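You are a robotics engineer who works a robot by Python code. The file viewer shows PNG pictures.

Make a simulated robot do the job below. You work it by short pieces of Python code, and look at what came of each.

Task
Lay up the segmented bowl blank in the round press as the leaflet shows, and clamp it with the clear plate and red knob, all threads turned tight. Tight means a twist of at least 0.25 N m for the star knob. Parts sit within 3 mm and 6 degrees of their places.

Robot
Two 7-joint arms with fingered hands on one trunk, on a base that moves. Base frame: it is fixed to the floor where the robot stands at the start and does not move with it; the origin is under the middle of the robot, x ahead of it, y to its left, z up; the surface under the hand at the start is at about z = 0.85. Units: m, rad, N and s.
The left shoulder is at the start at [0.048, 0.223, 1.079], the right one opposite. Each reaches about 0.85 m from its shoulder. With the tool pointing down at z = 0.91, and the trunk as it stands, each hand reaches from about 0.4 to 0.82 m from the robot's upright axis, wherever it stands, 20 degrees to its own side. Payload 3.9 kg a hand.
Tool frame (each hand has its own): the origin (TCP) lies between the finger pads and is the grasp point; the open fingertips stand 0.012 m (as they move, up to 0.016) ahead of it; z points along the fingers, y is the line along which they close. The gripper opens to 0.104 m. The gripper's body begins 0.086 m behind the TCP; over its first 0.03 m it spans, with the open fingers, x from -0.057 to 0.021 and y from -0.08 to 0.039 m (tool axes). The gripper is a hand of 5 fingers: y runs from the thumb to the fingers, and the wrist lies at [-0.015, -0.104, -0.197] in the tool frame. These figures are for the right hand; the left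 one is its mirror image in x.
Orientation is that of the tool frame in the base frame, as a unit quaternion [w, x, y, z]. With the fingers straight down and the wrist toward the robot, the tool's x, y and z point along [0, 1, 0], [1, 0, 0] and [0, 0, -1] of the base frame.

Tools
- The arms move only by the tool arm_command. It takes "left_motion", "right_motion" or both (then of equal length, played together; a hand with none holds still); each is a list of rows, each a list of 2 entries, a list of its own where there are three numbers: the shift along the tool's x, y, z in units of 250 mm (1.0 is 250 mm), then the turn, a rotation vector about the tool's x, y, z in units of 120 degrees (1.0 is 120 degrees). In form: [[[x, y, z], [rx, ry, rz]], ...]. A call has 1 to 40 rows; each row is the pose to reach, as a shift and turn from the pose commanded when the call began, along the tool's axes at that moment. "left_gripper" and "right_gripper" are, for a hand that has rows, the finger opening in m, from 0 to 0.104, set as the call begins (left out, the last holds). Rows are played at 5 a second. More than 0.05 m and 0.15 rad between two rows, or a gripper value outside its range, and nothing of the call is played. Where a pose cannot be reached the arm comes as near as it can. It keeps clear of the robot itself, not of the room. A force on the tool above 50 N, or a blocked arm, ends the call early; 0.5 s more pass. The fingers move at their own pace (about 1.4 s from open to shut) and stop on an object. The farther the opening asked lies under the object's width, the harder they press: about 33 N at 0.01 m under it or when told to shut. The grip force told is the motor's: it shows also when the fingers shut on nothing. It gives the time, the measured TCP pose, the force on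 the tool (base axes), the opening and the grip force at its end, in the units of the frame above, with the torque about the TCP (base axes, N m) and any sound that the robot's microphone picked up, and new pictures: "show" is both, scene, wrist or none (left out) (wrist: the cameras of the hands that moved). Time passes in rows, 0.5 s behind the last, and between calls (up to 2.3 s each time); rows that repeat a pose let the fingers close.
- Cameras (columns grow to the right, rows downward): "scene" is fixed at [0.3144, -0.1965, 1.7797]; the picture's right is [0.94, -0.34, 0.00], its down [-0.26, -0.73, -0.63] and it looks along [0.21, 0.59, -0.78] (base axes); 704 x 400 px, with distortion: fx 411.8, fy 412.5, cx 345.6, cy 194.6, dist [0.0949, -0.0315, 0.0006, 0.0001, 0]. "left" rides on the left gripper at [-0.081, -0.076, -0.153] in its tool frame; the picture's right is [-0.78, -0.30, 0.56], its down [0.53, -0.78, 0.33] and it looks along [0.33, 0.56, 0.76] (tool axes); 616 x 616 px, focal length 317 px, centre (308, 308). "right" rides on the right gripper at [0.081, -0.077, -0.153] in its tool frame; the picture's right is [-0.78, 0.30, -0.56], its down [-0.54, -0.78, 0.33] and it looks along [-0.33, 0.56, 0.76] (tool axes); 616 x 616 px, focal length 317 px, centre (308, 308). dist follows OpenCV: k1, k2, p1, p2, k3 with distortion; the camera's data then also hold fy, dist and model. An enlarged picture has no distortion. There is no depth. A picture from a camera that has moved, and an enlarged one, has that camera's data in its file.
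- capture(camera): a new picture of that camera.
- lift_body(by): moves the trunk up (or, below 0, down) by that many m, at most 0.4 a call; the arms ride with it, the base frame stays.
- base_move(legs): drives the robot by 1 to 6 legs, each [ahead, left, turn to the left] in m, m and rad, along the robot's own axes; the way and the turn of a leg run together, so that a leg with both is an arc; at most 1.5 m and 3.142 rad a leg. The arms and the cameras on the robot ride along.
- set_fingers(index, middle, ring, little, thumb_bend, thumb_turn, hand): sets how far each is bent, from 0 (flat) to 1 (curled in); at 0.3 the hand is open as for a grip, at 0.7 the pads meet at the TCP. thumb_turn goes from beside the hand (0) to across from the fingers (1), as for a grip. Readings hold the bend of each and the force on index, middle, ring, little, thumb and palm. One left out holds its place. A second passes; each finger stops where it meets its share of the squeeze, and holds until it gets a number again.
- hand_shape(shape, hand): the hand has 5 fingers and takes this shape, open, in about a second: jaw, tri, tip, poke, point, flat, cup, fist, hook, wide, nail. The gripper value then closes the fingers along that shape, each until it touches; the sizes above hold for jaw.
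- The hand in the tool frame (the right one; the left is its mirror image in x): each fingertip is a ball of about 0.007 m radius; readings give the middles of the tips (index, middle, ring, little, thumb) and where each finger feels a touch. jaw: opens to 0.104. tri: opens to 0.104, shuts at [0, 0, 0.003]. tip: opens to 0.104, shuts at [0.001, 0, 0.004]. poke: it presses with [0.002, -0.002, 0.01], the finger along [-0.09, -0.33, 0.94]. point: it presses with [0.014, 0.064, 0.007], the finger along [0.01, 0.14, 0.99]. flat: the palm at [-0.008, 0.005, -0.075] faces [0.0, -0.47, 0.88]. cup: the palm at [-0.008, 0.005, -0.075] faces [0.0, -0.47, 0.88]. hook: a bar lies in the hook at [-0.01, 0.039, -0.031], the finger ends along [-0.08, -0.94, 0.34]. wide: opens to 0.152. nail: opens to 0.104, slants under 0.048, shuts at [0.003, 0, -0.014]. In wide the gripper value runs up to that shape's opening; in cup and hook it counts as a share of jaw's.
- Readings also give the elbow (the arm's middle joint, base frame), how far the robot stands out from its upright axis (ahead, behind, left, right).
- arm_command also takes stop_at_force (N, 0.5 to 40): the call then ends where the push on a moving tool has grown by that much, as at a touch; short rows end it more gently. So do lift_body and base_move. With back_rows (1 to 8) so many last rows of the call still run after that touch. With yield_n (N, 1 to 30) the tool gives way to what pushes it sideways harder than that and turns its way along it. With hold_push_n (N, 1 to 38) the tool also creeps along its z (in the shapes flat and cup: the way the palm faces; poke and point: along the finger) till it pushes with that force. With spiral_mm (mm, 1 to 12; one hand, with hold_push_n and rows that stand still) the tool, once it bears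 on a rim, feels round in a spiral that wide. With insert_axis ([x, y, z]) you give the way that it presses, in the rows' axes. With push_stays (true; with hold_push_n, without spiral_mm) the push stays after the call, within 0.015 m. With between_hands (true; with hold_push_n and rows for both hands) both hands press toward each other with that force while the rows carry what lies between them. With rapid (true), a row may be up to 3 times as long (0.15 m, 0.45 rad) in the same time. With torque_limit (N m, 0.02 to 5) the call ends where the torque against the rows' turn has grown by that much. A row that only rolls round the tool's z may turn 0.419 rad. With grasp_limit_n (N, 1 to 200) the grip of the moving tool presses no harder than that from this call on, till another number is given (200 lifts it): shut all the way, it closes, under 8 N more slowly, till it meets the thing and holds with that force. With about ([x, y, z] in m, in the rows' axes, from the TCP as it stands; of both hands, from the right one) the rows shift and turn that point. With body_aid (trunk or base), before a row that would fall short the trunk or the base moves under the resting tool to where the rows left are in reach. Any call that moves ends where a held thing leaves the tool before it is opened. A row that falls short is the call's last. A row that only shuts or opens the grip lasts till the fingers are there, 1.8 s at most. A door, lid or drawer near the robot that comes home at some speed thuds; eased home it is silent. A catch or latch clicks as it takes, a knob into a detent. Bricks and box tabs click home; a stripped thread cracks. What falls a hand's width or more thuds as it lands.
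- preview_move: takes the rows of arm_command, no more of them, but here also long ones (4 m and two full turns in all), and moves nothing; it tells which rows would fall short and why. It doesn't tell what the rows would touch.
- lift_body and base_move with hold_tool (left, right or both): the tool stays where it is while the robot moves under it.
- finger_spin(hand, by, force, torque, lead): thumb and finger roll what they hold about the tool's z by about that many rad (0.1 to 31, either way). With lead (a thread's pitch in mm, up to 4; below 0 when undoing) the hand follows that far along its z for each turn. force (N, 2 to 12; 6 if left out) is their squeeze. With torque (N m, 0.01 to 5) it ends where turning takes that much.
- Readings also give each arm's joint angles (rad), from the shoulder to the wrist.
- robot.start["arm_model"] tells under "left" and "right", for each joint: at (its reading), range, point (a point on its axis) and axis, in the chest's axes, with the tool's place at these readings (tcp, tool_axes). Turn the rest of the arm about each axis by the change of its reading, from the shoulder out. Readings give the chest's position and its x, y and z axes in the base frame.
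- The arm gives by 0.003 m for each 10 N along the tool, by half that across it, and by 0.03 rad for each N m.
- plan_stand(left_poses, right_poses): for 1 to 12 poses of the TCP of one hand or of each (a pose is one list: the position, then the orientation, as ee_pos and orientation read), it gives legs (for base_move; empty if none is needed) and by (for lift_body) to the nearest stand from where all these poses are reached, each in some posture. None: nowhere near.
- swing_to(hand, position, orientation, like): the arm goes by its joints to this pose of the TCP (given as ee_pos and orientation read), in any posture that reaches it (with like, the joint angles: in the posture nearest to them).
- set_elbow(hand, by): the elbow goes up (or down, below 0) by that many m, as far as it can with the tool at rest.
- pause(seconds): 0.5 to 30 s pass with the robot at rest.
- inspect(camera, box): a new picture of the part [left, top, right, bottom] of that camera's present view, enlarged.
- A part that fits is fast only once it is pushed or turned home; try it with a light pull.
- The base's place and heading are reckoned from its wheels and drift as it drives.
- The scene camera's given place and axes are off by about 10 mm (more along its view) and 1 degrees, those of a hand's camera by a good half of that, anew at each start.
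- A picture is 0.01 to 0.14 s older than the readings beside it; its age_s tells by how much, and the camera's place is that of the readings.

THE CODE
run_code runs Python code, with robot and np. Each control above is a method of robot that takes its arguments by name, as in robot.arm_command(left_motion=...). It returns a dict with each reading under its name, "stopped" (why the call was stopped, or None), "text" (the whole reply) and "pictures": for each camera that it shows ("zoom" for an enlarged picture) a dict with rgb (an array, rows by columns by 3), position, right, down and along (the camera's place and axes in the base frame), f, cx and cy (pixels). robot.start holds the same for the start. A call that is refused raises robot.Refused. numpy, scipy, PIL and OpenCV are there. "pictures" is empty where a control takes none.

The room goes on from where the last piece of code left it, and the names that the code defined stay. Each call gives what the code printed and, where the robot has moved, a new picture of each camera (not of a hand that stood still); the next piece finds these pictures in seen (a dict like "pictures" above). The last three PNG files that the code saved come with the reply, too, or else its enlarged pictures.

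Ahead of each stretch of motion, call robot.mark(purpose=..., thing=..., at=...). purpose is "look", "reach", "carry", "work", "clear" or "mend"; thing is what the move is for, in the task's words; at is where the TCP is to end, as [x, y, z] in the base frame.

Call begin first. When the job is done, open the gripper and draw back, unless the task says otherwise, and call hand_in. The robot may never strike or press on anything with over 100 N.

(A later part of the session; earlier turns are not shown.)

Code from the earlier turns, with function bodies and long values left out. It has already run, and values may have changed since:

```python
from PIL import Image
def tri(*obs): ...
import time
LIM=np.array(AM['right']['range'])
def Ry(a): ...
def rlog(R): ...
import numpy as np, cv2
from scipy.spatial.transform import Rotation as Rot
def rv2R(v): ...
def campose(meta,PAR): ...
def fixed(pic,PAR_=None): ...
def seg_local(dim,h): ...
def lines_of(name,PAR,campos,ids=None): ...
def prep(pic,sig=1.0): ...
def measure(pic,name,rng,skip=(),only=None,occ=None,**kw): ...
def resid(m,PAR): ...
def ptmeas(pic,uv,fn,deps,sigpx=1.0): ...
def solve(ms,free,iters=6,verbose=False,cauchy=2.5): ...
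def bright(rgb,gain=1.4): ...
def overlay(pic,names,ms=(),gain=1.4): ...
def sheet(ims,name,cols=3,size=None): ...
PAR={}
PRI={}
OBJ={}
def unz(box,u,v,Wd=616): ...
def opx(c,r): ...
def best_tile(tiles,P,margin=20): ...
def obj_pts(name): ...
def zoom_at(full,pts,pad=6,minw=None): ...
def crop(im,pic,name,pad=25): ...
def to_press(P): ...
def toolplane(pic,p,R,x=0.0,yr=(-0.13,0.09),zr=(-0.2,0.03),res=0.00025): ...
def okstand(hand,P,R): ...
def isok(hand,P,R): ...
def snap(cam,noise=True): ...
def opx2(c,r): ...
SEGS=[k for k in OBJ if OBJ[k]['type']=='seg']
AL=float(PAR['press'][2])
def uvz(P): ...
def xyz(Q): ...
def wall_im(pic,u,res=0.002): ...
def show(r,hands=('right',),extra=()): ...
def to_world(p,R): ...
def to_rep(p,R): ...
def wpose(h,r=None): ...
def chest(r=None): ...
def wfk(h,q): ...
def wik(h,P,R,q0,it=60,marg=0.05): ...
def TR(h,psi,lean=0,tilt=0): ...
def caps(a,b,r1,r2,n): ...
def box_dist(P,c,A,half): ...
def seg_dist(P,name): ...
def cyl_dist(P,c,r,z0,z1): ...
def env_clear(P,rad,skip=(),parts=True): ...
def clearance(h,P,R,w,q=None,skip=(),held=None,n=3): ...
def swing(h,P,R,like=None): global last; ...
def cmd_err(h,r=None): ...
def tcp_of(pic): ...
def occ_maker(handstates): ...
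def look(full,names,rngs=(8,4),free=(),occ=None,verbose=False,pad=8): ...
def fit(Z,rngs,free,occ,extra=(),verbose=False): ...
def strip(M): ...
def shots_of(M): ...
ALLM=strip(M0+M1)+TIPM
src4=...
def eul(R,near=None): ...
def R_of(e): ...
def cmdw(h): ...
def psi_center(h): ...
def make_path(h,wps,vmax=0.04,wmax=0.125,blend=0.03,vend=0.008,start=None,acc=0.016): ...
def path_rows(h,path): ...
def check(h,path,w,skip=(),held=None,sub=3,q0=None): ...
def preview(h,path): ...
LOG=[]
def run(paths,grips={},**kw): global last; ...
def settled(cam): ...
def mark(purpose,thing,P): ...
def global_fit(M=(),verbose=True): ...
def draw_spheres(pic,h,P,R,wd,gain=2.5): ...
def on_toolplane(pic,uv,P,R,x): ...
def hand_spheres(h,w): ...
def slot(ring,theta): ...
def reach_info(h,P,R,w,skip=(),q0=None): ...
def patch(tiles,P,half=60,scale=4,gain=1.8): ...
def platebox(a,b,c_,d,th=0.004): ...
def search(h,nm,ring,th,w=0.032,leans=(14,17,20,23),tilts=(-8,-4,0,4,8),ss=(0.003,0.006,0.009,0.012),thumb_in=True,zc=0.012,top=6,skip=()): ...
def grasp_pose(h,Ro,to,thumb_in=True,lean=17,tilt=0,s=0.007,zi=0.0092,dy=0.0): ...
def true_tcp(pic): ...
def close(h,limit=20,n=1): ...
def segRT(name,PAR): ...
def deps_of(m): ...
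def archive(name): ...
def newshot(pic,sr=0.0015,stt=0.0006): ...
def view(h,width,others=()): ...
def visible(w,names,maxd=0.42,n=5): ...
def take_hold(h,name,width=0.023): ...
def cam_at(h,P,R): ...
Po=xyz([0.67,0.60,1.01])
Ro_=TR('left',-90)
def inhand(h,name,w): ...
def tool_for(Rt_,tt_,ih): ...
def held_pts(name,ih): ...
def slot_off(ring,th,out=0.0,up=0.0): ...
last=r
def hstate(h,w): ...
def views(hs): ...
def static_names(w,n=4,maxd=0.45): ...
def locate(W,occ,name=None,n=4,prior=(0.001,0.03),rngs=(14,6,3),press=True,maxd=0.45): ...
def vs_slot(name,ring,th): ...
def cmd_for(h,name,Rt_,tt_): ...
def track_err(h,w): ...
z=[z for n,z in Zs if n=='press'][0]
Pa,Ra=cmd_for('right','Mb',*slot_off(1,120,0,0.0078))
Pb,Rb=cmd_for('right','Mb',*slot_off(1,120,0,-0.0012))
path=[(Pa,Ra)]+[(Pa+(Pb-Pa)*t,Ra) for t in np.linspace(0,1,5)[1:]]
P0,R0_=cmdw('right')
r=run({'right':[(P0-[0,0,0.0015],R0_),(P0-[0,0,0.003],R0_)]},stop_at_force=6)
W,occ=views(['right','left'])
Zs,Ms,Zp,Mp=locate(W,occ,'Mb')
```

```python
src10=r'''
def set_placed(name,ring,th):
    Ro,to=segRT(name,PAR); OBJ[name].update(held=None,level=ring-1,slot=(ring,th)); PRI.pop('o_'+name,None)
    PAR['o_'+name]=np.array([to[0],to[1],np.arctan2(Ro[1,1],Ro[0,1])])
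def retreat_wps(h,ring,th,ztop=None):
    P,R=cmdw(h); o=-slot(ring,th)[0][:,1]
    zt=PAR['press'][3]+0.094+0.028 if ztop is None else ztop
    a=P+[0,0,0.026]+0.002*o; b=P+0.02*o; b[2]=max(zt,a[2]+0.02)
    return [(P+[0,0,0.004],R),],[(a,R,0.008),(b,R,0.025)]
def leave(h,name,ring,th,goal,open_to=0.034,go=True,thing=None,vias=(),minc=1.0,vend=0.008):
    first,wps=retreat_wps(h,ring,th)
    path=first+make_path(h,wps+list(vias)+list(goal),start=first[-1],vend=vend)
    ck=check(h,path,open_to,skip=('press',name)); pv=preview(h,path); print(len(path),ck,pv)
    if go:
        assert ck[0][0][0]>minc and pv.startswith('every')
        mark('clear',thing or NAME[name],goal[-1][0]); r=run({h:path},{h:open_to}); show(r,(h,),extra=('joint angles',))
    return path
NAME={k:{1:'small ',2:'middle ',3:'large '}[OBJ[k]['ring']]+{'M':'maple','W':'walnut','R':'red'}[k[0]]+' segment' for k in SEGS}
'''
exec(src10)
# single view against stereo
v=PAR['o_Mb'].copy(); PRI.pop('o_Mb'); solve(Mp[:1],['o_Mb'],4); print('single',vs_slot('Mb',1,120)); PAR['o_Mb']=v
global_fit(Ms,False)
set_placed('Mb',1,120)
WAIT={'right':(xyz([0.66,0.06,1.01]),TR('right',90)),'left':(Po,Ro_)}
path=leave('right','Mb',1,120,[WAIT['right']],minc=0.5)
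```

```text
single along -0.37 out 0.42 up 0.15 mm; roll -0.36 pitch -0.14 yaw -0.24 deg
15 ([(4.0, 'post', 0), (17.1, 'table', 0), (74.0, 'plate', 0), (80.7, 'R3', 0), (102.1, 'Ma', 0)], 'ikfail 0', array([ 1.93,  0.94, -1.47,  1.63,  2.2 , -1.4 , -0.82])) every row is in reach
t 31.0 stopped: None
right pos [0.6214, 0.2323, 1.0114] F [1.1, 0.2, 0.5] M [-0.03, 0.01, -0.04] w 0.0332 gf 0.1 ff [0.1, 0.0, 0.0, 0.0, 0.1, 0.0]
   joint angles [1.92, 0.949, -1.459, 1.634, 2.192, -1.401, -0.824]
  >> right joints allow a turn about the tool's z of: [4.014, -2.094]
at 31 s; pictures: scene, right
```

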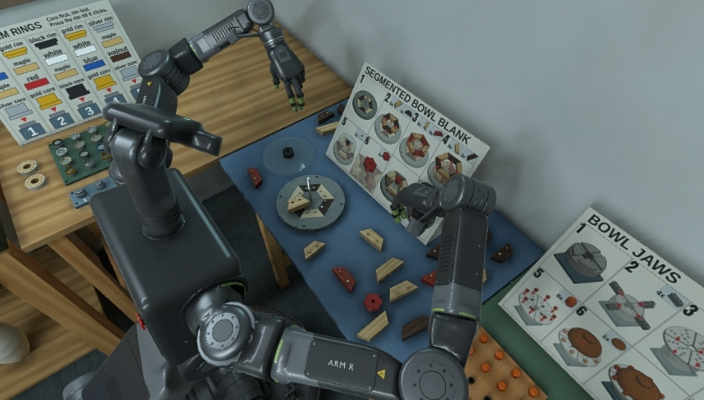

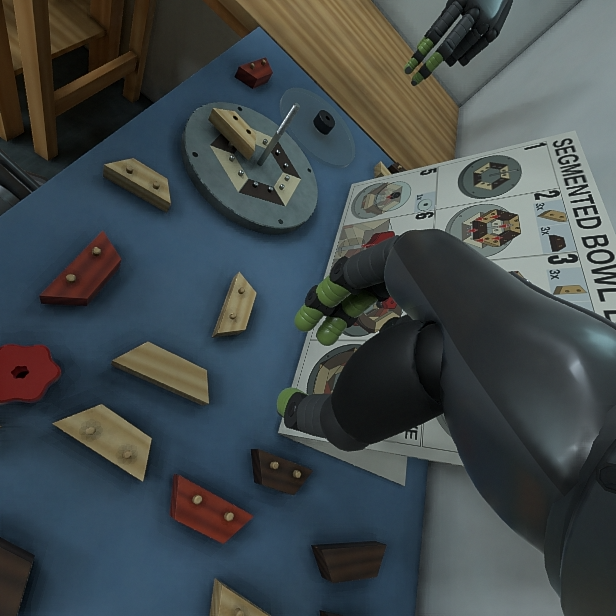

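```python
W,occ=views(['right','left']); sc=snap('scene')
zz_=[zoom_at(w,obj_pts('press')) for w in (W['right'],W['left'],sc)]
sheet([bright(z['rgb'],1.7) for z in zz_],'a.png',2); print(LOG[-1]['text'])
```

```text
time_s: 31.0
left_ee_pos: [0.4892, 0.7575, 1.0082]
left_orientation: [0.002, 0.991, 0.135, -0.001]
left_ft_force: [-0.1, -0.5, -0.5]
left_moment: [0.04, 0.01, 0.0]
left_grip_width: 0.1022
left_gripper_force: 0.2
left_shape: tri
left_bend: [0.31, 0.3, 0.95, 0.96, 0.3, 0.97]
left_finger forces: [0.1, 0.0, 0.1, 0.0, 0.0, 0.0]
left_fingertips: [[-0.009, 0.059, 0.0025], [0.0086, 0.059, 0.0044], [0.0254, -0.0071, -0.055], [0.037, -0.0087, -0.0606], [-0.0004, -0.0603, 0.0015]]
left_joint angles: [1.826, 1.068, -1.33, 1.323, 2.176, -1.707, -1.164]
left_elbow: [0.191, 0.8373, 1.1047]
right_ee_pos: [0.6214, 0.2323, 1.0114]
right_orientation: [0.002, -0.133, 0.991, 0.0]
right_ft_force: [1.1, 0.2, 0.5]
right_moment: [-0.03, 0.01, -0.04]
right_grip_width: 0.0332
right_gripper_force: 0.1
right_shape: tri
right_bend: [0.57, 0.56, 0.95, 0.96, 0.57, 1.0]
right_finger forces: [0.1, 0.0, 0.0, 0.0, 0.1, 0.0]
right_fingertips: [[0.0089, 0.0243, 0.0037], [-0.0096, 0.0247, 0.0038], [-0.0256, -0.0071, -0.0544], [-0.0367, -0.0077, -0.0626], [0.0002, -0.025, 0.003]]
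right_joint angles: [1.92, 0.949, -1.459, 1.634, 2.192, -1.401, -0.824]
right_elbow: [0.4857, -0.0973, 1.1225]
right joints allow a turn about the tool's z of: [4.014, -2.094]
trunk travel left (down, up): [-0.2, 0.191]
robot x, y, heading: [0.1137, 0.2948, 0.277]
stands out: [0.552, 0.415, 0.568, 0.547]
chest position: [0.1239, 0.2978, 1.0816]
chest axes: [[0.9534, 0.27, -0.1345], [-0.2725, 0.9622, -0.0005], [0.1293, 0.0371, 0.9909]]
at 31 s; pictures: a.png
```

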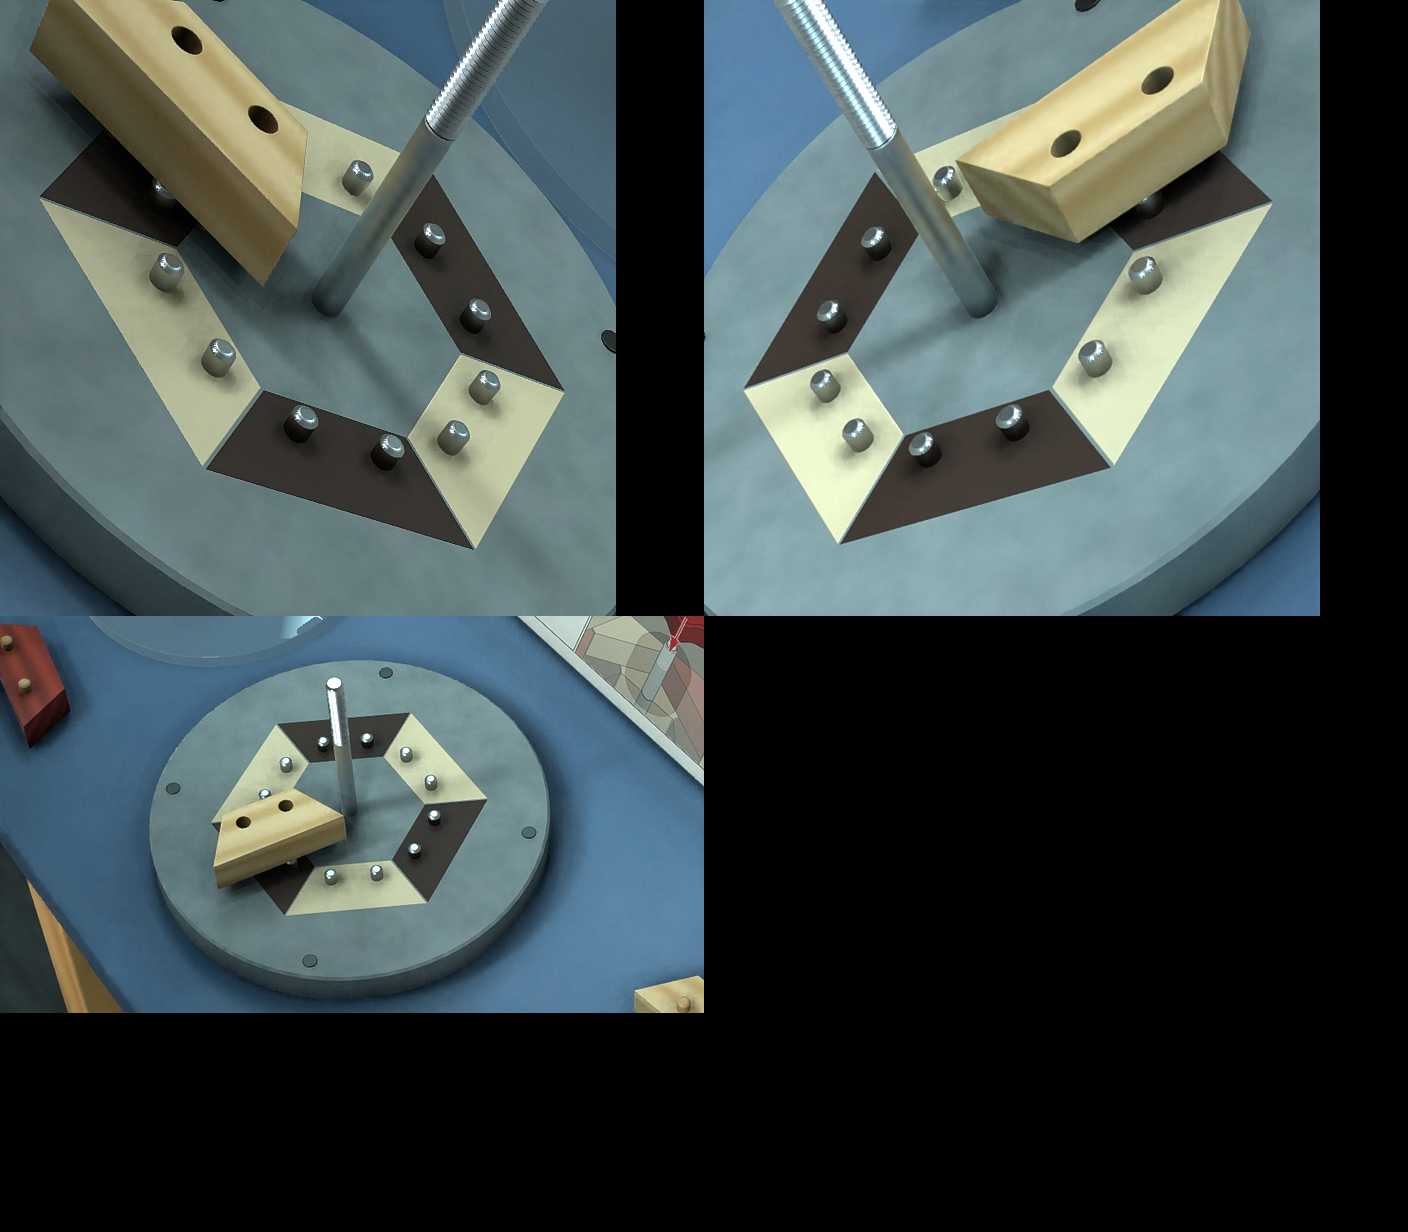

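```python
zr_,zl_,zs_=zz_
Zs=[('press',zr_),('press',zl_)]+look(W['right'],['Mc','R1','ML1','Ma'])+look(W['left'],['R3','ML3'])
ks=shots_of([{'meta':w['meta']} for w in W.values()])
SEGS.remove('Mb'); Ms=fit(Zs,(12,5,3),ks,occ,verbose=True); SEGS.append('Mb')
fr,fl,fs=[fixed(z) for z in zz_]
h1=tri((fr,186,39),(fl,1157-704,80),(fs,243,822-616)); h2=tri((fr,263,119),(fl,1066-704,143),(fs,286,806-616))
cA=tri((fr,297,228),(fl,957-704,160) ,(fs,345,817-616)); cS=tri((fr,307,132),(fl,1050-704,185),(fs,291,788-616))
print(h1,h2,cA,cS,sep='\n')
```

```text
[('press', 'r', 17, 3.2), ('press', 'l', 16, 3.0), ('Mc', 'r', 8, 0.5), ('R1', 'r', 8, 1.3), ('ML1', 'r', 7, 0.4), ('Ma', 'r', 7, 0.6), ('R3', 'l', 8, 1.3), ('ML3', 'l', 6, 0.7)]
(array([0.40776945, 0.47320168, 0.89331414]), [0.0002, 0.0001, 0.0001])
(array([0.42890968, 0.47541767, 0.89318882]), [0.0002, 0.0002, 0.0003])
(array([0.45239564, 0.46040998, 0.89281392]), [0.0006, 0.0005, 0.0008])
(array([0.43447955, 0.48463252, 0.89300181]), [0.0004, 0.0002, 0.0002])
at 31 s; pictures: 369_zoom.png, 370_zoom.png, 371_zoom.png
```

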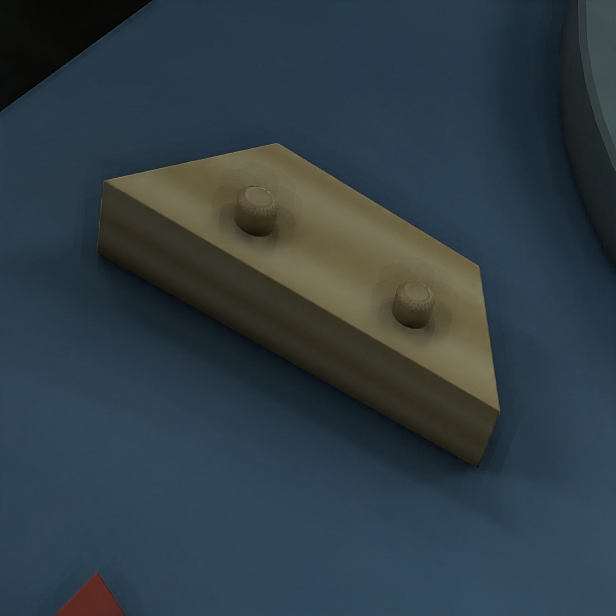

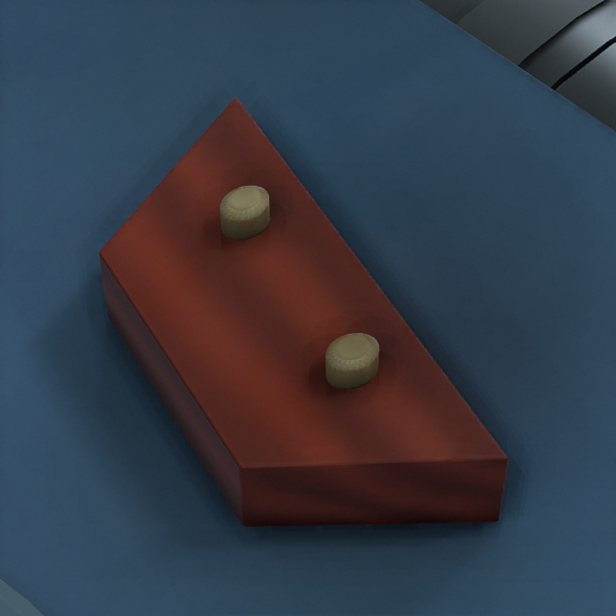

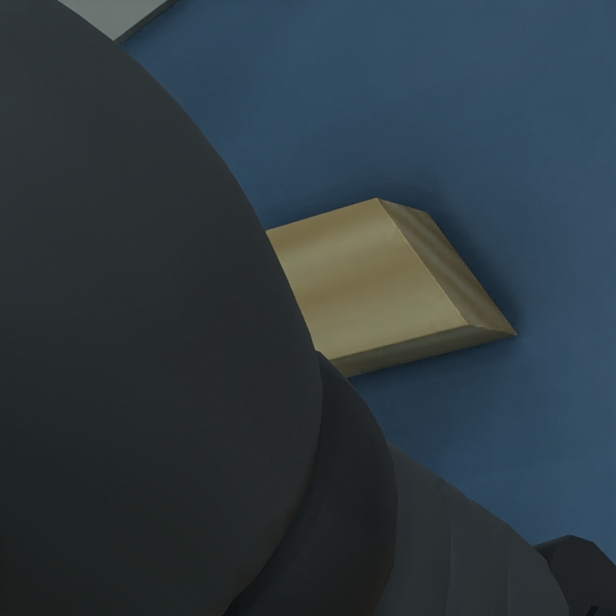

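```python
src11=r'''
_lines_old=lines_of if '_lines_old' not in globals() else _lines_old
def lines_of(name,PAR,campos,ids=None):
    o=OBJ[name]
    if o['type']!='seg': return _lines_old(name,PAR,campos,ids)
    R,t=segRT(name,PAR); V=seg_local(PAR['dim%d'%o['ring']],PAR['h'][0])@R.T+t; L={}
    if ids is not None:
        for k in ids:
            i=int(k[1]); j=(i+1)%4
            L[k]=(V[i],V[j]) if k[0]=='t' else ((V[4+i],V[4+j]) if k[0]=='b' else (V[i],V[4+i]))
        return L
    up=R[:,2]; vis=[]
    for i in range(4):
        n=np.cross(V[(i+1)%4]-V[i],up); n/=np.linalg.norm(n); d=campos-V[i]; vis.append(n@d/np.linalg.norm(d))
    d=campos-V[0]; vt=up@d/np.linalg.norm(d); d=campos-V[4]; vb=-up@d/np.linalg.norm(d)
    def good(a,b): return max(a,b)>0.15 and not(0<min(a,b)<0.12)
    for i in range(4):
        j=(i+1)%4
        if good(vt,vis[i]): L['t%d'%i]=(V[i],V[j])
        if good(vb,vis[i]): L['b%d'%i]=(V[4+i],V[4+j])
        if good(vis[i],vis[i-1]): L['v%d'%i]=(V[i],V[4+i])
    return L
SHAPE={'left':'tri','right':'tri'}
_hs_tri=hand_spheres if '_hs_tri' not in globals() else _hs_tri
def hand_spheres(h,w):
    S=_hs_tri(h,w)
    if SHAPE[h]=='tip':
        sg=1 if h=='right' else -1; S=S.copy()
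        S[:14,0]=sg*np.linspace(0.010,0.001,14)
        x=-0.011*sg; S[14:28]=np.vstack([caps([x,0.03,-0.078],[x,0.022,-0.028],0.0105,0.0095,6),caps([x,0.022,-0.028],[x,-0.005,-0.032],0.0095,0.0085,4),caps([x,-0.005,-0.032],[x,-0.007,-0.05],0.0085,0.007,4)])
    return S
'''
exec(src11)
d=(h2[0]-h1[0]);d[2]=0;d/=np.linalg.norm(d); Y=np.array([-d[1],d[0],0]); Zd=np.array([0,0,-1.]); Rup=np.array([np.cross(Y,Zd),Y,Zd]).T
OBJ['Mb'].update(held=None,R0=Rup,level=-1); PAR['o_Mb']=np.r_[(h1[0]+h2[0])/2-0.0043*Y,0,0,0]
Zp=[('Mb',z) for z in zz_]; Mp=fit(Zp,(8,4),['o_Mb'],occ,verbose=True)
Ro,to=segRT('Mb',PAR); print(uvz(to),np.degrees(rlog(Ro@Rup.T)))
sheet([overlay(z,[n],Mp) for n,z in Zp],'a.png',3,size=450)
nth=np.degrees(np.arctan2(Ro[1,1],Ro[0,1])-AL); du=xyz([np.sin(np.radians(nth)),-np.cos(np.radians(nth)),0])
def giver(h,psi,lean,s,depth=0.0045):
    R=TR(h,psi,lean); return to+s*du-[0,0,depth]-R@np.array([0,0,0.003]),R
for h,psi,lean,s in [('right',nth-180,0,-0.012),('right',nth-180,-8,-0.012),('left',nth-180,35,0.012),('left',nth-180,30,0.009),('left',nth-180,33,0.010),('right',nth,20,-0.012)]:
    SHAPE[h]='tip'; P,R=giver(h,psi,lean,s); info=reach_info(h,P,R,0.036,skip=('Mb',)); SHAPE[h]='tri'
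    p_,R_=to_rep(P,R); print(h,round(psi),lean,s,info,okstand(h,p_,R_))
```

```text
[('Mb', 'r', 6, 1.1), ('Mb', 'l', 11, 0.9), ('Mb', 's', 7, 0.4)]
[0.5292024  0.34089669 0.89315369] [-0.01304658 -0.02545825  0.3481591 ]
right -99 0 -0.012 (False, array([ 2.44, -0.37, -2.18,  1.5 ,  2.52, -1.53,  2.97]), 'sw 0.489', [(11.9, 'press'), (29.6, 'table'), (33.1, 'post'), (82.1, 'Ma')]) legs: [] by: 0.0
right -99 -8 -0.012 (False, array([ 2.54, -0.37, -2.2 ,  1.58,  2.54, -1.43,  2.97]), 'sw 0.472', [(12.0, 'press'), (29.8, 'table'), (45.0, 'post'), (82.8, 'Ma')]) legs: [] by: 0.0
left -99 35 0.012 (False, array([ 1.73,  1.07, -1.67,  2.48,  1.21, -0.72, -0.39]), 'sw 0.243', [(9.3, 'post'), (11.4, 'press'), (29.1, 'table'), (78.1, 'Ma')]) legs: [] by: 0.1
left -99 30 0.009 (False, array([ 1.74,  1.06, -1.64,  2.48,  1.29, -0.76, -0.38]), 'sw 0.243', [(6.9, 'post'), (11.4, 'press'), (29.2, 'table'), (78.9, 'Ma')]) legs: [] by: 0.0
left -99 33 0.01 (False, array([ 1.74,  1.06, -1.66,  2.48,  1.24, -0.74, -0.39]), 'sw 0.243', [(9.1, 'post'), (11.4, 'press'), (29.2, 'table'), (78.6, 'Ma')]) legs: [] by: 0.1
right 81 20 -0.012 (True, array([ 1.87,  0.25, -1.68,  2.27,  0.96, -1.1 ,  0.71]), 'sw 0.303', [(11.6, 'press'), (15.9, 'post'), (29.3, 'table'), (82.6, 'Ma')]) legs: [] by: 0.0
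at 31 s; pictures: scene, a.png
```

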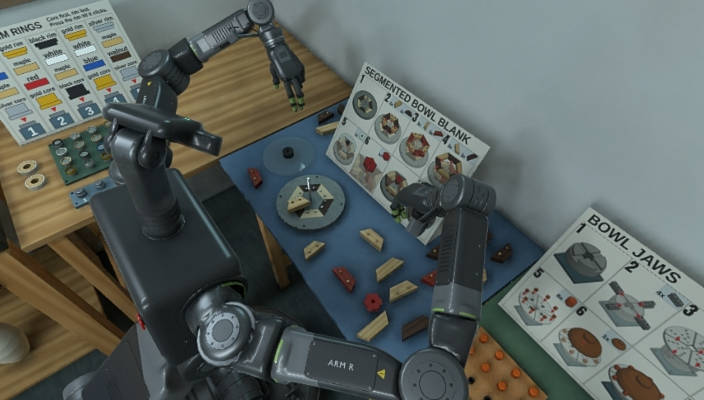

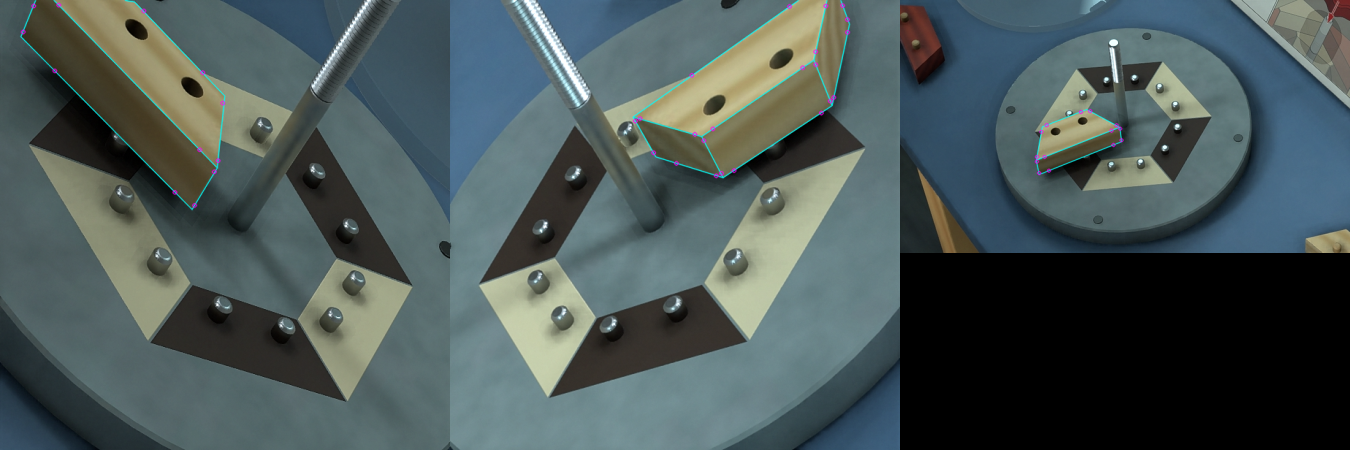

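```python
SHAPE['right']='tip'
Pgv,Rgv=giver('right',nth,15,-0.012)
ihG=(Rgv.T@Ro,Rgv.T@(to-Pgv))
GT=dict(lean=17,tilt=0,s=0.010)
Rs,ts=slot(1,0); Pt_,Rt_=grasp_pose('left',Rs,ts,**GT); ihT=(Rt_.T@Rs,Rt_.T@(ts-Pt_))
print('giver tips in piece frame',((np.array([[0.001,0.0198,0.004],[0,-0.0198,0.002]])-ihG[1])@ihG[0]).round(4))
print('taker tips in piece frame',((np.array([[-0.0089,0.0198,0.004],[0.0086,0.0198,0.003],[0,-0.0198,0.002]])-ihT[1])@ihT[0]).round(4))
def spheres_world(h,P,R,w,q=None):
    S=hand_spheres(h,w); S=np.c_[S[:,:3]@R.T+P,S[:,3]]
    if q is not None:
        pts=wfk(h,q)[2]; S=np.vstack([S,caps(pts[5],pts[3],0.05,0.062,8),caps(pts[3],pts[1],0.062,0.062,6)])
    return S
def sdist(A,B): return float((np.linalg.norm(A[:,None,:3]-B[None,:,:3],axis=2)-A[:,None,3]-B[None,:,3]).min())
PG,RG=tool_for(np.eye(3),np.zeros(3),ihG);PT,RT=tool_for(np.eye(3),np.zeros(3),ihT)
print('hand-hand',sdist(spheres_world('right',PG,RG,0.024),spheres_world('left',PT,RT,0.024)),sdist(spheres_world('right',PG,RG,0.024),spheres_world('left',PT,RT,0.04)))
def follow(h,q,A,B,n=6):
    v=rlog(A[1].T@B[1]); m=9
    for t in np.linspace(0,1,n+1)[1:]:
        q,ok=wik(h,A[0]+(B[0]-A[0])*t,A[1]@rv2R(v*t),q,it=20,marg=0.02)
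        if not ok: return None,0
        m=min(m,(q-LIM[:,0]).min(),(LIM[:,1]-q).min())
    return q,m
def chest_clear(S):
    c,A=chest(); return float((box_dist(S[:,:3],c+A@[0,0,-0.03],A,np.array([0.12,0.135,0.2]))-S[:,3]).min())
A_r=(Pgv+[0,0,0.12],Rgv); qr,_=follow('right',np.array(last['right_joint angles']),cmdw('right'),A_r); ql=np.array(last['left_joint angles']); A_l=cmdw('left')
rng_=np.random.default_rng(0); res=[]; t0=time.time()
while time.time()-t0<45:
    Rp=Rot.random(random_state=rng_).as_matrix(); c=xyz([rng_.uniform(0.5,0.64),rng_.uniform(0.15,0.4),rng_.uniform(1.08,1.25)])
    G=tool_for(Rp,c,ihG);T=tool_for(Rp,c,ihT)
    a=np.linalg.norm(rlog(A_r[1].T@G[1]));b=np.linalg.norm(rlog(A_l[1].T@T[1]))
    if uvz(G[1][:,2])[1]<0.3 or a>2.3 or b>2.9: continue
    q1,m1=follow('right',qr,A_r,G)
    if q1 is None: continue
    q2,m2=follow('left',ql,A_l,T,8)
    if q2 is None: continue
    S1=spheres_world('right',*G,0.03,q1)[:-6];S2=spheres_world('left',*T,0.03,q2)[:-6]
    ec=min(min(env_clear(S[:,:3],S[:,3],parts=False).values()) for S in(S1,S2)); cc=min(chest_clear(S1),chest_clear(S2))
    if ec<0.04 or cc<0.04: continue
    d=[np.linalg.norm(rlog(T[1].T@grasp_pose('left',*slot(1,th),**GT)[1])) for th in (-120,0,120)]
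    res.append((a+b+min(d)-2*min(m1,m2,0.3),a,b,d,m1,m2,q1,q2,Rp,c,ec,cc))
res.sort(key=lambda x:x[0]); print(len(res))
for x in res[:8]:
    G=tool_for(x[8],x[9],ihG);T=tool_for(x[8],x[9],ihT)
    print(np.round([x[0],x[1],x[2],*x[3],x[4],x[5],x[10],x[11]],2),uvz(x[9]).round(2),'Gz',uvz(G[1][:,2]).round(2),'Gy',uvz(G[1][:,1]).round(2),x[6].round(1),x[7].round(1))
```

```text
giver tips in piece frame [[ 0.0127  0.0198  0.0057]
 [ 0.0123 -0.0198  0.0035]]
taker tips in piece frame [[-0.0182 -0.0198  0.0088]
 [-0.0018 -0.0198  0.0149]
 [-0.0103  0.0198  0.0133]]
hand-hand 0.003885254136449432 0.005593289062209453
295
[4.31 2.12 1.02 1.21 2.19 2.39 0.17 0.02 0.11 0.08] [0.62 0.36 1.19] Gz [0.76 0.37 0.53] Gy [ 0.    0.82 -0.57] [ 2.5  0.3 -2.   2.3 -0.1 -0.9 -0.1] [ 1.8  0.5 -1.   1.   2.8 -1.8 -0.4]
[4.34 1.91 1.13 1.66 1.53 3.05 0.11 0.15 0.07 0.14] [0.63 0.36 1.22] Gz [0.78 0.31 0.54] Gy [-0.47  0.86  0.19] [ 2.   0.4 -1.8  2.2 -0.9 -1.   0.7] [ 2.1  0.5 -1.4  0.9  2.7 -1.8  0.2]
[4.44 1.79 1.15 1.55 1.93 2.85 0.19 0.02 0.12 0.09] [0.62 0.37 1.21] Gz [0.87 0.3  0.39] Gy [-0.26  0.95 -0.15] [ 2.3  0.4 -1.8  2.2 -0.2 -0.9  0.3] [ 1.9  0.5 -1.2  0.9  2.8 -1.9  0. ]
[4.45 2.21 1.29 0.99 2.05 2.41 0.02 0.2  0.07 0.1 ] [0.62 0.26 1.17] Gz [-0.84  0.42  0.34] Gy [ 0.39  0.91 -0.17] [ 1.4  0.5 -1.   1.4  2.8 -1.2  0.7] [ 1.9  0.9 -1.2  2.3  1.3 -0.6 -0.5]
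[4.5  2.15 1.4  0.99 2.26 2.2  0.02 0.05 0.04 0.07] [0.52 0.4  1.17] Gz [-0.89  0.33  0.32] Gy [0.41 0.88 0.23] [ 1.3  0.2 -1.   1.6  2.8 -0.8  0.3] [ 2.   1.4 -0.9  2.5  2.2 -0.9 -1.3]
[4.51 2.13 1.39 1.04 2.17 2.31 0.02 0.17 0.07 0.09] [0.62 0.24 1.16] Gz [-0.85  0.44  0.27] Gy [ 0.45  0.89 -0.05] [ 1.4  0.5 -1.   1.4  2.8 -1.2  0.6] [ 1.9  0.9 -1.2  2.3  1.2 -0.6 -0.6]
[4.54 1.85 1.14 1.6  1.76 3.02 0.04 0.02 0.13 0.07] [0.58 0.35 1.21] Gz [0.81 0.38 0.44] Gy [-0.4   0.92 -0.05] [ 2.2  0.5 -1.8  2.4 -0.4 -0.9  0.4] [ 2.   0.7 -1.3  1.3  2.8 -1.5  0.2]
[4.54 2.16 1.24 1.79 1.29 2.79 0.07 0.32 0.04 0.22] [0.63 0.35 1.12] Gz [0.49 0.6  0.63] Gy [-0.79  0.61  0.03] [ 1.5  0.5 -1.6  1.8 -2.3 -0.7  1.7] [ 2.   0.9 -1.4  1.6  2.4 -1.2  0.4]
at 31 s; pictures: none, as the robot has not moved
```

```python
good=[x for x in res if min(x[4],x[5])>0.22]; print(len(good))
out=[]
for x in good[:60]:
    G=tool_for(x[8],x[9],ihG);T=tool_for(x[8],x[9],ihT)
    for th in (-120,0,120):
        Pp,Rp=grasp_pose('left',*slot(1,th),**GT)
        q3,m3=follow('left',x[7],T,(Pp+[0,0,0.13],Rp),8)
        if q3 is None or m3<0.1: continue
        d=np.linalg.norm(rlog(T[1].T@Rp))
        out.append((np.abs(x[6]-qr).max()+np.abs(x[7]-ql).max()+np.abs(q3-x[7]).max(),th,x,m3,d,q3))
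out.sort(key=lambda o:o[0])
for o in out[:10]:
    x=o[2];G=tool_for(x[8],x[9],ihG)
    print(round(o[0],1),o[1],np.round([x[1],x[2],o[4],x[4],x[5],o[3],x[10],x[11]],2),uvz(x[9]).round(2),'Gz',uvz(G[1][:,2]).round(2),'Gy',uvz(G[1][:,1]).round(2),x[6].round(1),x[7].round(1),o[5].round(1))
print(qr.round(1),ql.round(1))
```

```text
7
3.9 -120 [1.7  2.03 1.6  0.27 0.31 0.31 0.11 0.17] [0.61 0.26 1.24] Gz [-0.58  0.78 -0.24] Gy [0.79 0.61 0.08] [ 1.9  0.7 -1.2  1.7  2.6 -0.8  0.7] [ 1.4  0.9 -0.8  2.1  2.5 -0.6 -2.5] [ 2.1  0.8 -1.6  2.1  2.3 -1.  -1. ]
3.9 -120 [2.22 1.93 1.44 0.26 0.23 0.28 0.08 0.21] [0.62 0.19 1.1 ] Gz [-0.15  0.98  0.11] Gy [ 0.99  0.15 -0.05] [ 1.6  1.2 -1.4  2.2  2.4 -0.   0.8] [ 1.4  0.5 -0.9  1.6  2.6 -1.2 -2.5] [ 2.   0.8 -1.5  2.1  2.2 -1.1 -0.9]
4.1 -120 [1.92 1.95 1.43 0.31 0.25 0.33 0.07 0.16] [0.6  0.35 1.17] Gz [-0.55  0.83  0.09] Gy [0.79 0.49 0.37] [ 1.4  0.5 -1.   1.9  2.5 -0.3  0.2] [ 1.6  1.2 -0.9  2.   2.6 -1.1 -2.6] [ 2.   0.8 -1.4  2.1  2.2 -1.1 -0.9]
4.8 0 [1.97 1.89 1.52 0.23 0.31 0.44 0.09 0.22] [0.61 0.39 1.19] Gz [0.26 0.92 0.3 ] Gy [-0.95  0.19  0.24] [ 1.6  0.4 -1.3  1.7  0.3  0.7 -0.1] [ 2.1  1.2 -1.4  1.8  2.4 -1.   1.1] [ 2.4  0.4 -1.8  2.1  1.5 -1.6  1.5]
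5.8 0 [2.11 2.04 1.51 0.22 0.35 0.45 0.12 0.18] [0.61 0.32 1.24] Gz [0.04 0.95 0.32] Gy [-0.97 -0.03  0.22] [ 2.1  0.5 -1.9  1.5  0.8  1.3 -0.3] [ 2.4  1.1 -1.5  2.   2.  -0.9  1.7] [ 2.5  0.4 -1.9  2.1  1.5 -1.5  1.5]
5.9 -120 [1.97 1.89 2.42 0.23 0.31 0.38 0.09 0.22] [0.61 0.39 1.19] Gz [0.26 0.92 0.3 ] Gy [-0.95  0.19  0.24] [ 1.6  0.4 -1.3  1.7  0.3  0.7 -0.1] [ 2.1  1.2 -1.4  1.8  2.4 -1.   1.1] [ 1.8  0.8 -1.3  2.1  2.1 -1.2 -0.8]
6.1 0 [1.57 2.68 2.08 0.29 0.25 0.45 0.04 0.16] [0.55 0.35 1.24] Gz [ 0.03  0.99 -0.11] Gy [-0.59  0.11  0.8 ] [ 1.3  0.3 -0.6  1.9  2.4 -0.7 -1.4] [ 2.4  1.3 -1.5  2.1  2.4 -0.9  2.1] [ 2.4  0.4 -1.8  2.1  1.5 -1.5  1.5]
6.3 0 [1.71 2.32 1.89 0.23 0.25 0.36 0.06 0.14] [0.53 0.32 1.23] Gz [ 0.12  0.99 -0.04] Gy [-0.86  0.13  0.49] [ 1.3  0.4 -0.6  1.9  2.5 -0.8 -1.8] [ 2.3  1.3 -1.5  2.2  2.3 -0.7  1.9] [ 2.4  0.4 -1.9  2.1  1.5 -1.5  1.5]
7.7 -120 [2.11 2.04 2.56 0.22 0.35 0.42 0.12 0.18] [0.61 0.32 1.24] Gz [0.04 0.95 0.32] Gy [-0.97 -0.03  0.22] [ 2.1  0.5 -1.9  1.5  0.8  1.3 -0.3] [ 2.4  1.1 -1.5  2.   2.  -0.9  1.7] [ 1.8  0.8 -1.2  2.1  2.1 -1.2 -0.8]
8.1 -120 [1.71 2.32 2.83 0.23 0.25 0.29 0.06 0.14] [0.53 0.32 1.23] Gz [ 0.12  0.99 -0.04] Gy [-0.86  0.13  0.49] [ 1.3  0.4 -0.6  1.9  2.5 -0.8 -1.8] [ 2.3  1.3 -1.5  2.2  2.3 -0.7  1.9] [ 1.8  0.8 -1.2  2.1  2.1 -1.2 -0.8]
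[ 2.2  0.3 -1.6  2.1  1.5 -1.   0.5] [ 1.8  1.1 -1.3  1.3  2.2 -1.7 -1.2]
at 31 s; pictures: none, as the robot has not moved
```

```python
HO=out[0][2]
path=make_path('right',[(Pgv+[0,0,0.10]-0.02*du,Rgv,0.04),(Pgv+[0,0,0.03],Rgv,0.015),(Pgv,Rgv)],vend=0.005)
ck=check('right',path,0.04,skip=('Mb',)); pv=preview('right',path); print(len(path),ck,pv)
assert ck[0][0][0]>6 and pv.startswith('every')
mark('mend','upturned small maple segment',Pgv)
last=robot.hand_shape(shape='tip',hand='right')
r=run({'right':path},{'right':0.040}); show(r,extra=('fingertips','joint angles'))
W,occ=views(['right','left']); Zs,Ms,_,_=locate(W,occ,None)
Pt,Rt=true_tcp(W['right']); print('tips in piece frame',((np.array(r['right_fingertips'])[[0,4]]@Rt.T+Pt-to)@Ro).round(4))
sheet([overlay(z,[n],Ms,1.8) for n,z in Zs if n=='Mb'],'a.png',2)
```

```text
13 ([(11.3, 'post', 11), (11.6, 'press', 12), (29.4, 'table', 12), (81.5, 'Ma', 12), (83.1, 'Mc', 12)], 'ikfail 0', array([ 2.01,  0.26, -1.79,  2.23,  1.07, -0.9 ,  0.75])) every row is in reach
t 35.7 stopped: None
right pos [0.4096, 0.4679, 0.8939] F [-0.1, -0.6, -0.5] M [-0.01, -0.01, 0.02] w 0.0376 gf 0.0 ff [0.0, 0.0, 0.0, 0.0, 0.1, 0.2]
   fingertips [[0.0012, 0.0266, 0.0044], [-0.009, -0.0038, -0.0474], [-0.0256, -0.0071, -0.0544], [-0.0367, -0.0077, -0.0626], [0.0003, -0.0279, 0.0028]]
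   joint angles [1.991, 0.279, -1.768, 2.246, 1.072, -0.923, 0.731]
  >> right joints allow a turn about the tool's z of: [2.094, -3.316]
[('press', 'r', 9, 1.8), ('Mb', 'r', 7, 0.6), ('R3', 'r', 5, 0.4), ('press', 'l', 19, 2.9), ('R3', 'l', 9, 1.5), ('W3', 'l', 0, None), ('ML3', 'l', 7, 0.9), ('WL3', 'l', 5, 0.5)]
shots [[0.6, 0.9, -1.2, -0.2, -0.6, -0.3], [1.0, 0.4, -0.9, -0.4, -1.0, -0.7]]
tips in piece frame [[ 0.0121  0.0253  0.0045]
 [ 0.0118 -0.0292  0.0026]]
at 36 s; pictures: scene, right, a.png
```

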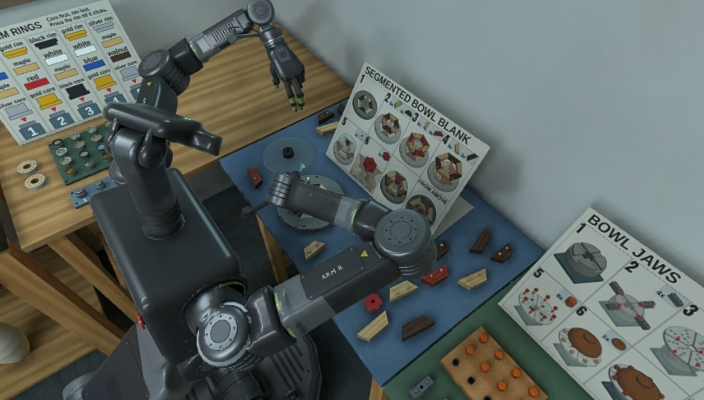

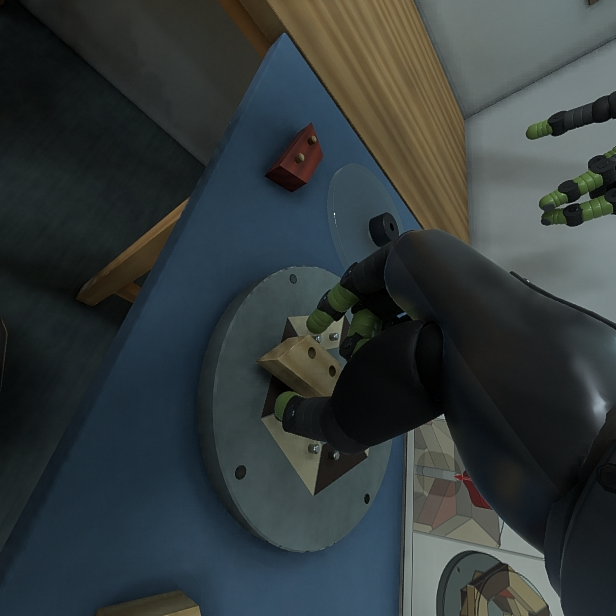

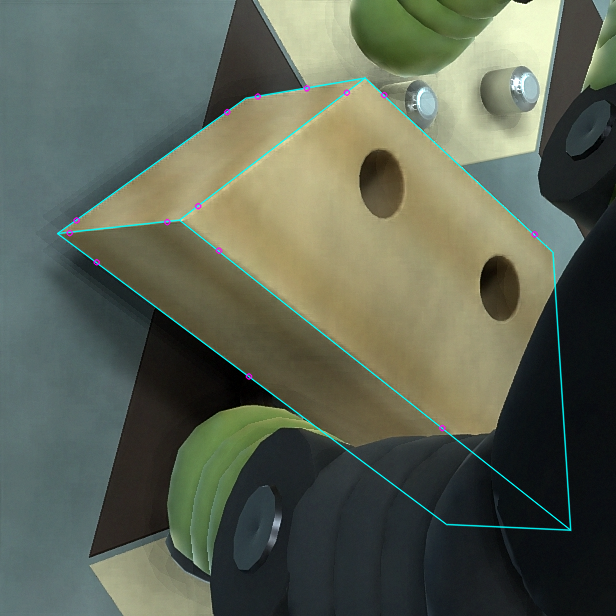

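```python
P0,R0_=cmdw('right'); P1=P0+[0,0,-0.0015]+0.0012*Ro[:,1]
r=run({'right':[(P1,R0_)]*4},{'right':0.0},grasp_limit_n=16); show(r,extra=('fingertips','touch'))
def attach(h,name,w):
    Ro,to=segRT(name,PAR); p,R=campose(w['meta'],PAR); OBJ[name].update(held=w['meta'],R0=R.T@Ro); PAR['o_'+name]=np.r_[R.T@(to-p),0,0,0]; PRI.pop('o_'+name,None)
SEGS.remove('Mb'); W,occ=views(['right','left']); Zs,Ms,_,_=locate(W,occ,None); SEGS.append('Mb')
attach('right','Mb',W['right']); Zp=look(W['right'],['Mb'])+look(W['left'],['Mb']); Mp=fit(Zp,(22,10,4),['o_Mb'],occ,verbose=True)
ihG=inhand('right','Mb',W['right']); print('tips in piece frame',((np.array(r['right_fingertips'])[[0,4]]-ihG[1])@ihG[0]).round(4))
sheet([overlay(z,[n],Mp,1.8) for n,z in Zp],'a.png',2)
```

```text
t 37.0 stopped: None
right pos [0.4076, 0.4691, 0.8915] F [-0.2, 0.5, 0.3] M [0.01, 0.0, 0.02] w 0.0191 gf 16.0 ff [15.2, 0.0, 0.0, 0.0, 15.3, 0.0]
   fingertips [[0.0006, 0.0166, 0.0041], [-0.0092, -0.0036, -0.0513], [-0.0254, -0.0072, -0.0586], [-0.0361, -0.0074, -0.0662], [-0.0004, -0.0186, 0.0028]]
   touch [[0.0003, 0.0123, 0.0044], None, None, None, [0.0001, -0.0137, 0.0031]]
  >> right joints allow a turn about the tool's z of: [2.094, -3.316]
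[('press', 'r', 9, 1.2), ('R3', 'r', 5, 0.3), ('press', 'l', 17, 3.0), ('R3', 'l', 9, 1.7), ('W3', 'l', 0, None), ('ML3', 'l', 7, 0.7), ('WL3', 'l', 5, 0.4)]
shots [[0.6, 0.9, -0.3, 0.0, 0.1, -0.1], [-0.1, -0.4, -1.4, 0.3, -0.6, -0.7]]
[('Mb', 'r', 7, 0.9), ('Mb', 'l', 7, 3.0)]
tips in piece frame [[ 0.0117  0.017   0.0058]
 [ 0.0112 -0.0182  0.0048]]
at 37 s; pictures: scene, right, a.png
```

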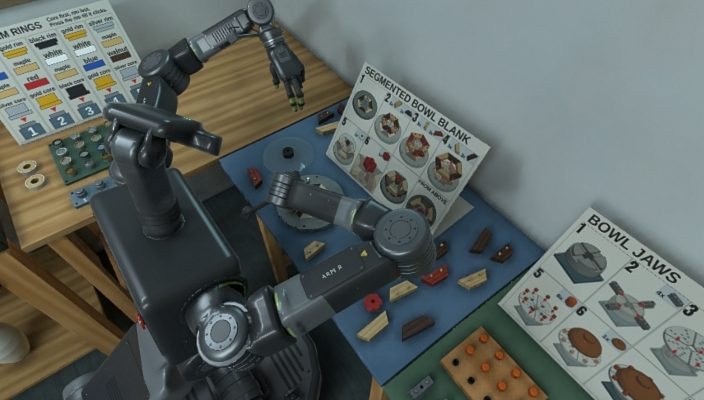

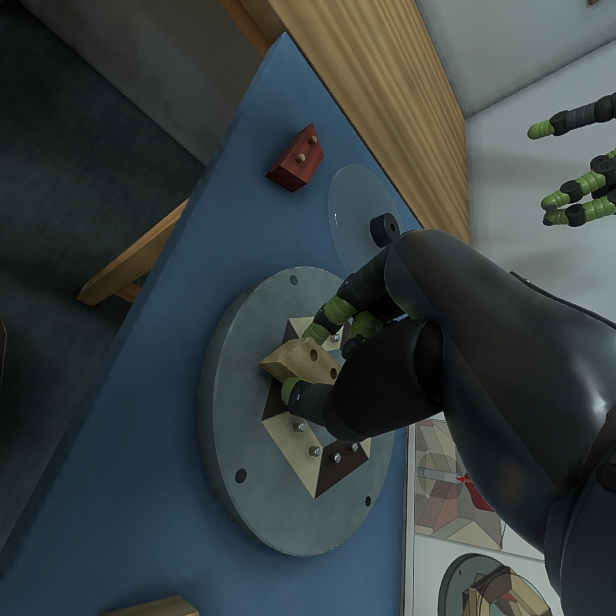

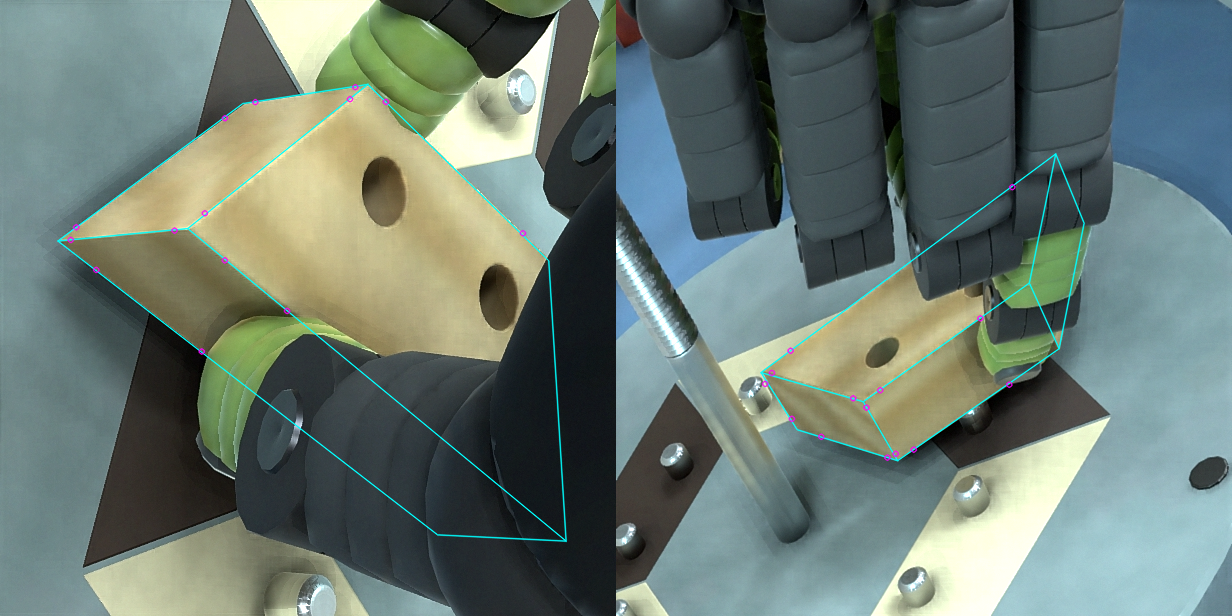

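```python
src12=src4[src4.index('def make_path'):src4.index('def path_rows')].replace('def make_path(','def make_path_v(').replace('k*eul(R0_,psi_center(h))','np.zeros(3)').replace('k*eul(w[1],psi_center(h))','k*rlog(R0_.T@w[1])').replace('R_of(o[3:]/k)','R0_@rv2R(o[3:]/k)')
exec(src12)
def resample(path,n,start):
    Ps=[start]+list(path); out=[]
    for t in np.linspace(0,len(path),n+1)[1:]:
        i=min(int(t),len(path)-1); f=t-i; A,B=Ps[i],Ps[i+1]; out.append((A[0]*(1-f)+B[0]*f,A[1]@rv2R(f*rlog(A[1].T@B[1]))))
    return out
def check2(pr,pl,wr=0.03,wl=0.04):
    qr=np.array(last['right_joint angles']);ql=np.array(last['left_joint angles']); d=[];bad=0;cc=[]
    for A,B in zip(pr,pl):
        qr,o1=wik('right',*A,qr,marg=0.01);ql,o2=wik('left',*B,ql,marg=0.01); bad+=(not o1)+(not o2)
        S1=spheres_world('right',*A,wr,qr);S2=spheres_world('left',*B,wl,ql); d.append(sdist(S1,S2)); cc.append(min(chest_clear(S1[:-6]),chest_clear(S2[:-6])))
    return 'arms',np.round(min(d),3),'chest',np.round(min(cc),3),'ikfail',bad,qr.round(2),ql.round(2)
def preview2(pr,pl): return [l for l in robot.preview_move(right_motion=path_rows('right',pr),left_motion=path_rows('left',pl))['text'].split('\n') if 'fingertips at' not in l]
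for dz in (-0.08,-0.04,0):
    Rh,ch=HO[8],HO[9]+[0,0,dz]
    G=tool_for(Rh,ch,ihG);T=tool_for(Rh,ch,ihT); Tpre=(T[0]-0.04*T[1][:,2],T[1])
    P0,R0_=cmdw('right')
    pr=make_path_v('right',[(P0+[0,0,0.05]-0.006*du,R0_,0.02),(P0+[0,0,0.13]-0.02*du,R0_,0.05),G]); pl=make_path_v('left',[Tpre])
    n=max(len(pr),len(pl)); pr=resample(pr,n,cmdw('right')); pl=resample(pl,n,cmdw('left'))
    print(dz,n,check('right',pr,0.024,held=held_pts('Mb',ihG))[0][:3],check('left',pl,0.104)[0][:2],check2(pr,pl),preview2(pr,pl),preview2(pr+[G],pl+[T]))
```

```text
-0.08 19 [(9.1, 'held-press', 0), (12.0, 'post', 0), (13.7, 'held-post', 0)] [(87.2, 'table', 18), (113.7, 'post', 18)] ('arms', np.float64(0.032), 'chest', np.float64(0.014), 'ikfail', 0, array([ 1.73,  0.79, -1.2 ,  1.8 ,  2.48, -0.73,  0.61]), array([ 1.18,  1.07, -0.82,  2.22,  2.84, -0.56, -2.96])) ['every row is in reach'] ['every row is in reach']
-0.04 19 [(9.1, 'held-press', 0), (12.0, 'post', 0), (13.7, 'held-post', 0)] [(102.8, 'table', 18), (118.7, 'leaflet', 0)] ('arms', np.float64(0.032), 'chest', np.float64(0.014), 'ikfail', 0, array([ 1.82,  0.77, -1.19,  1.74,  2.49, -0.77,  0.67]), array([ 1.29,  1.05, -0.8 ,  2.19,  2.79, -0.56, -2.8 ])) ['every row is in reach'] ['every row is in reach']
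0 19 [(9.1, 'held-press', 0), (12.0, 'post', 0), (13.7, 'held-post', 0)] [(117.2, 'table', 18), (118.8, 'leaflet', 0)] ('arms', np.float64(0.031), 'chest', np.float64(0.013), 'ikfail', 0, array([ 1.9 ,  0.73, -1.18,  1.67,  2.51, -0.82,  0.72]), array([ 1.39,  1.01, -0.77,  2.15,  2.72, -0.57, -2.62])) ['every row is in reach'] ['every row is in reach']
at 37 s; pictures: scene
```

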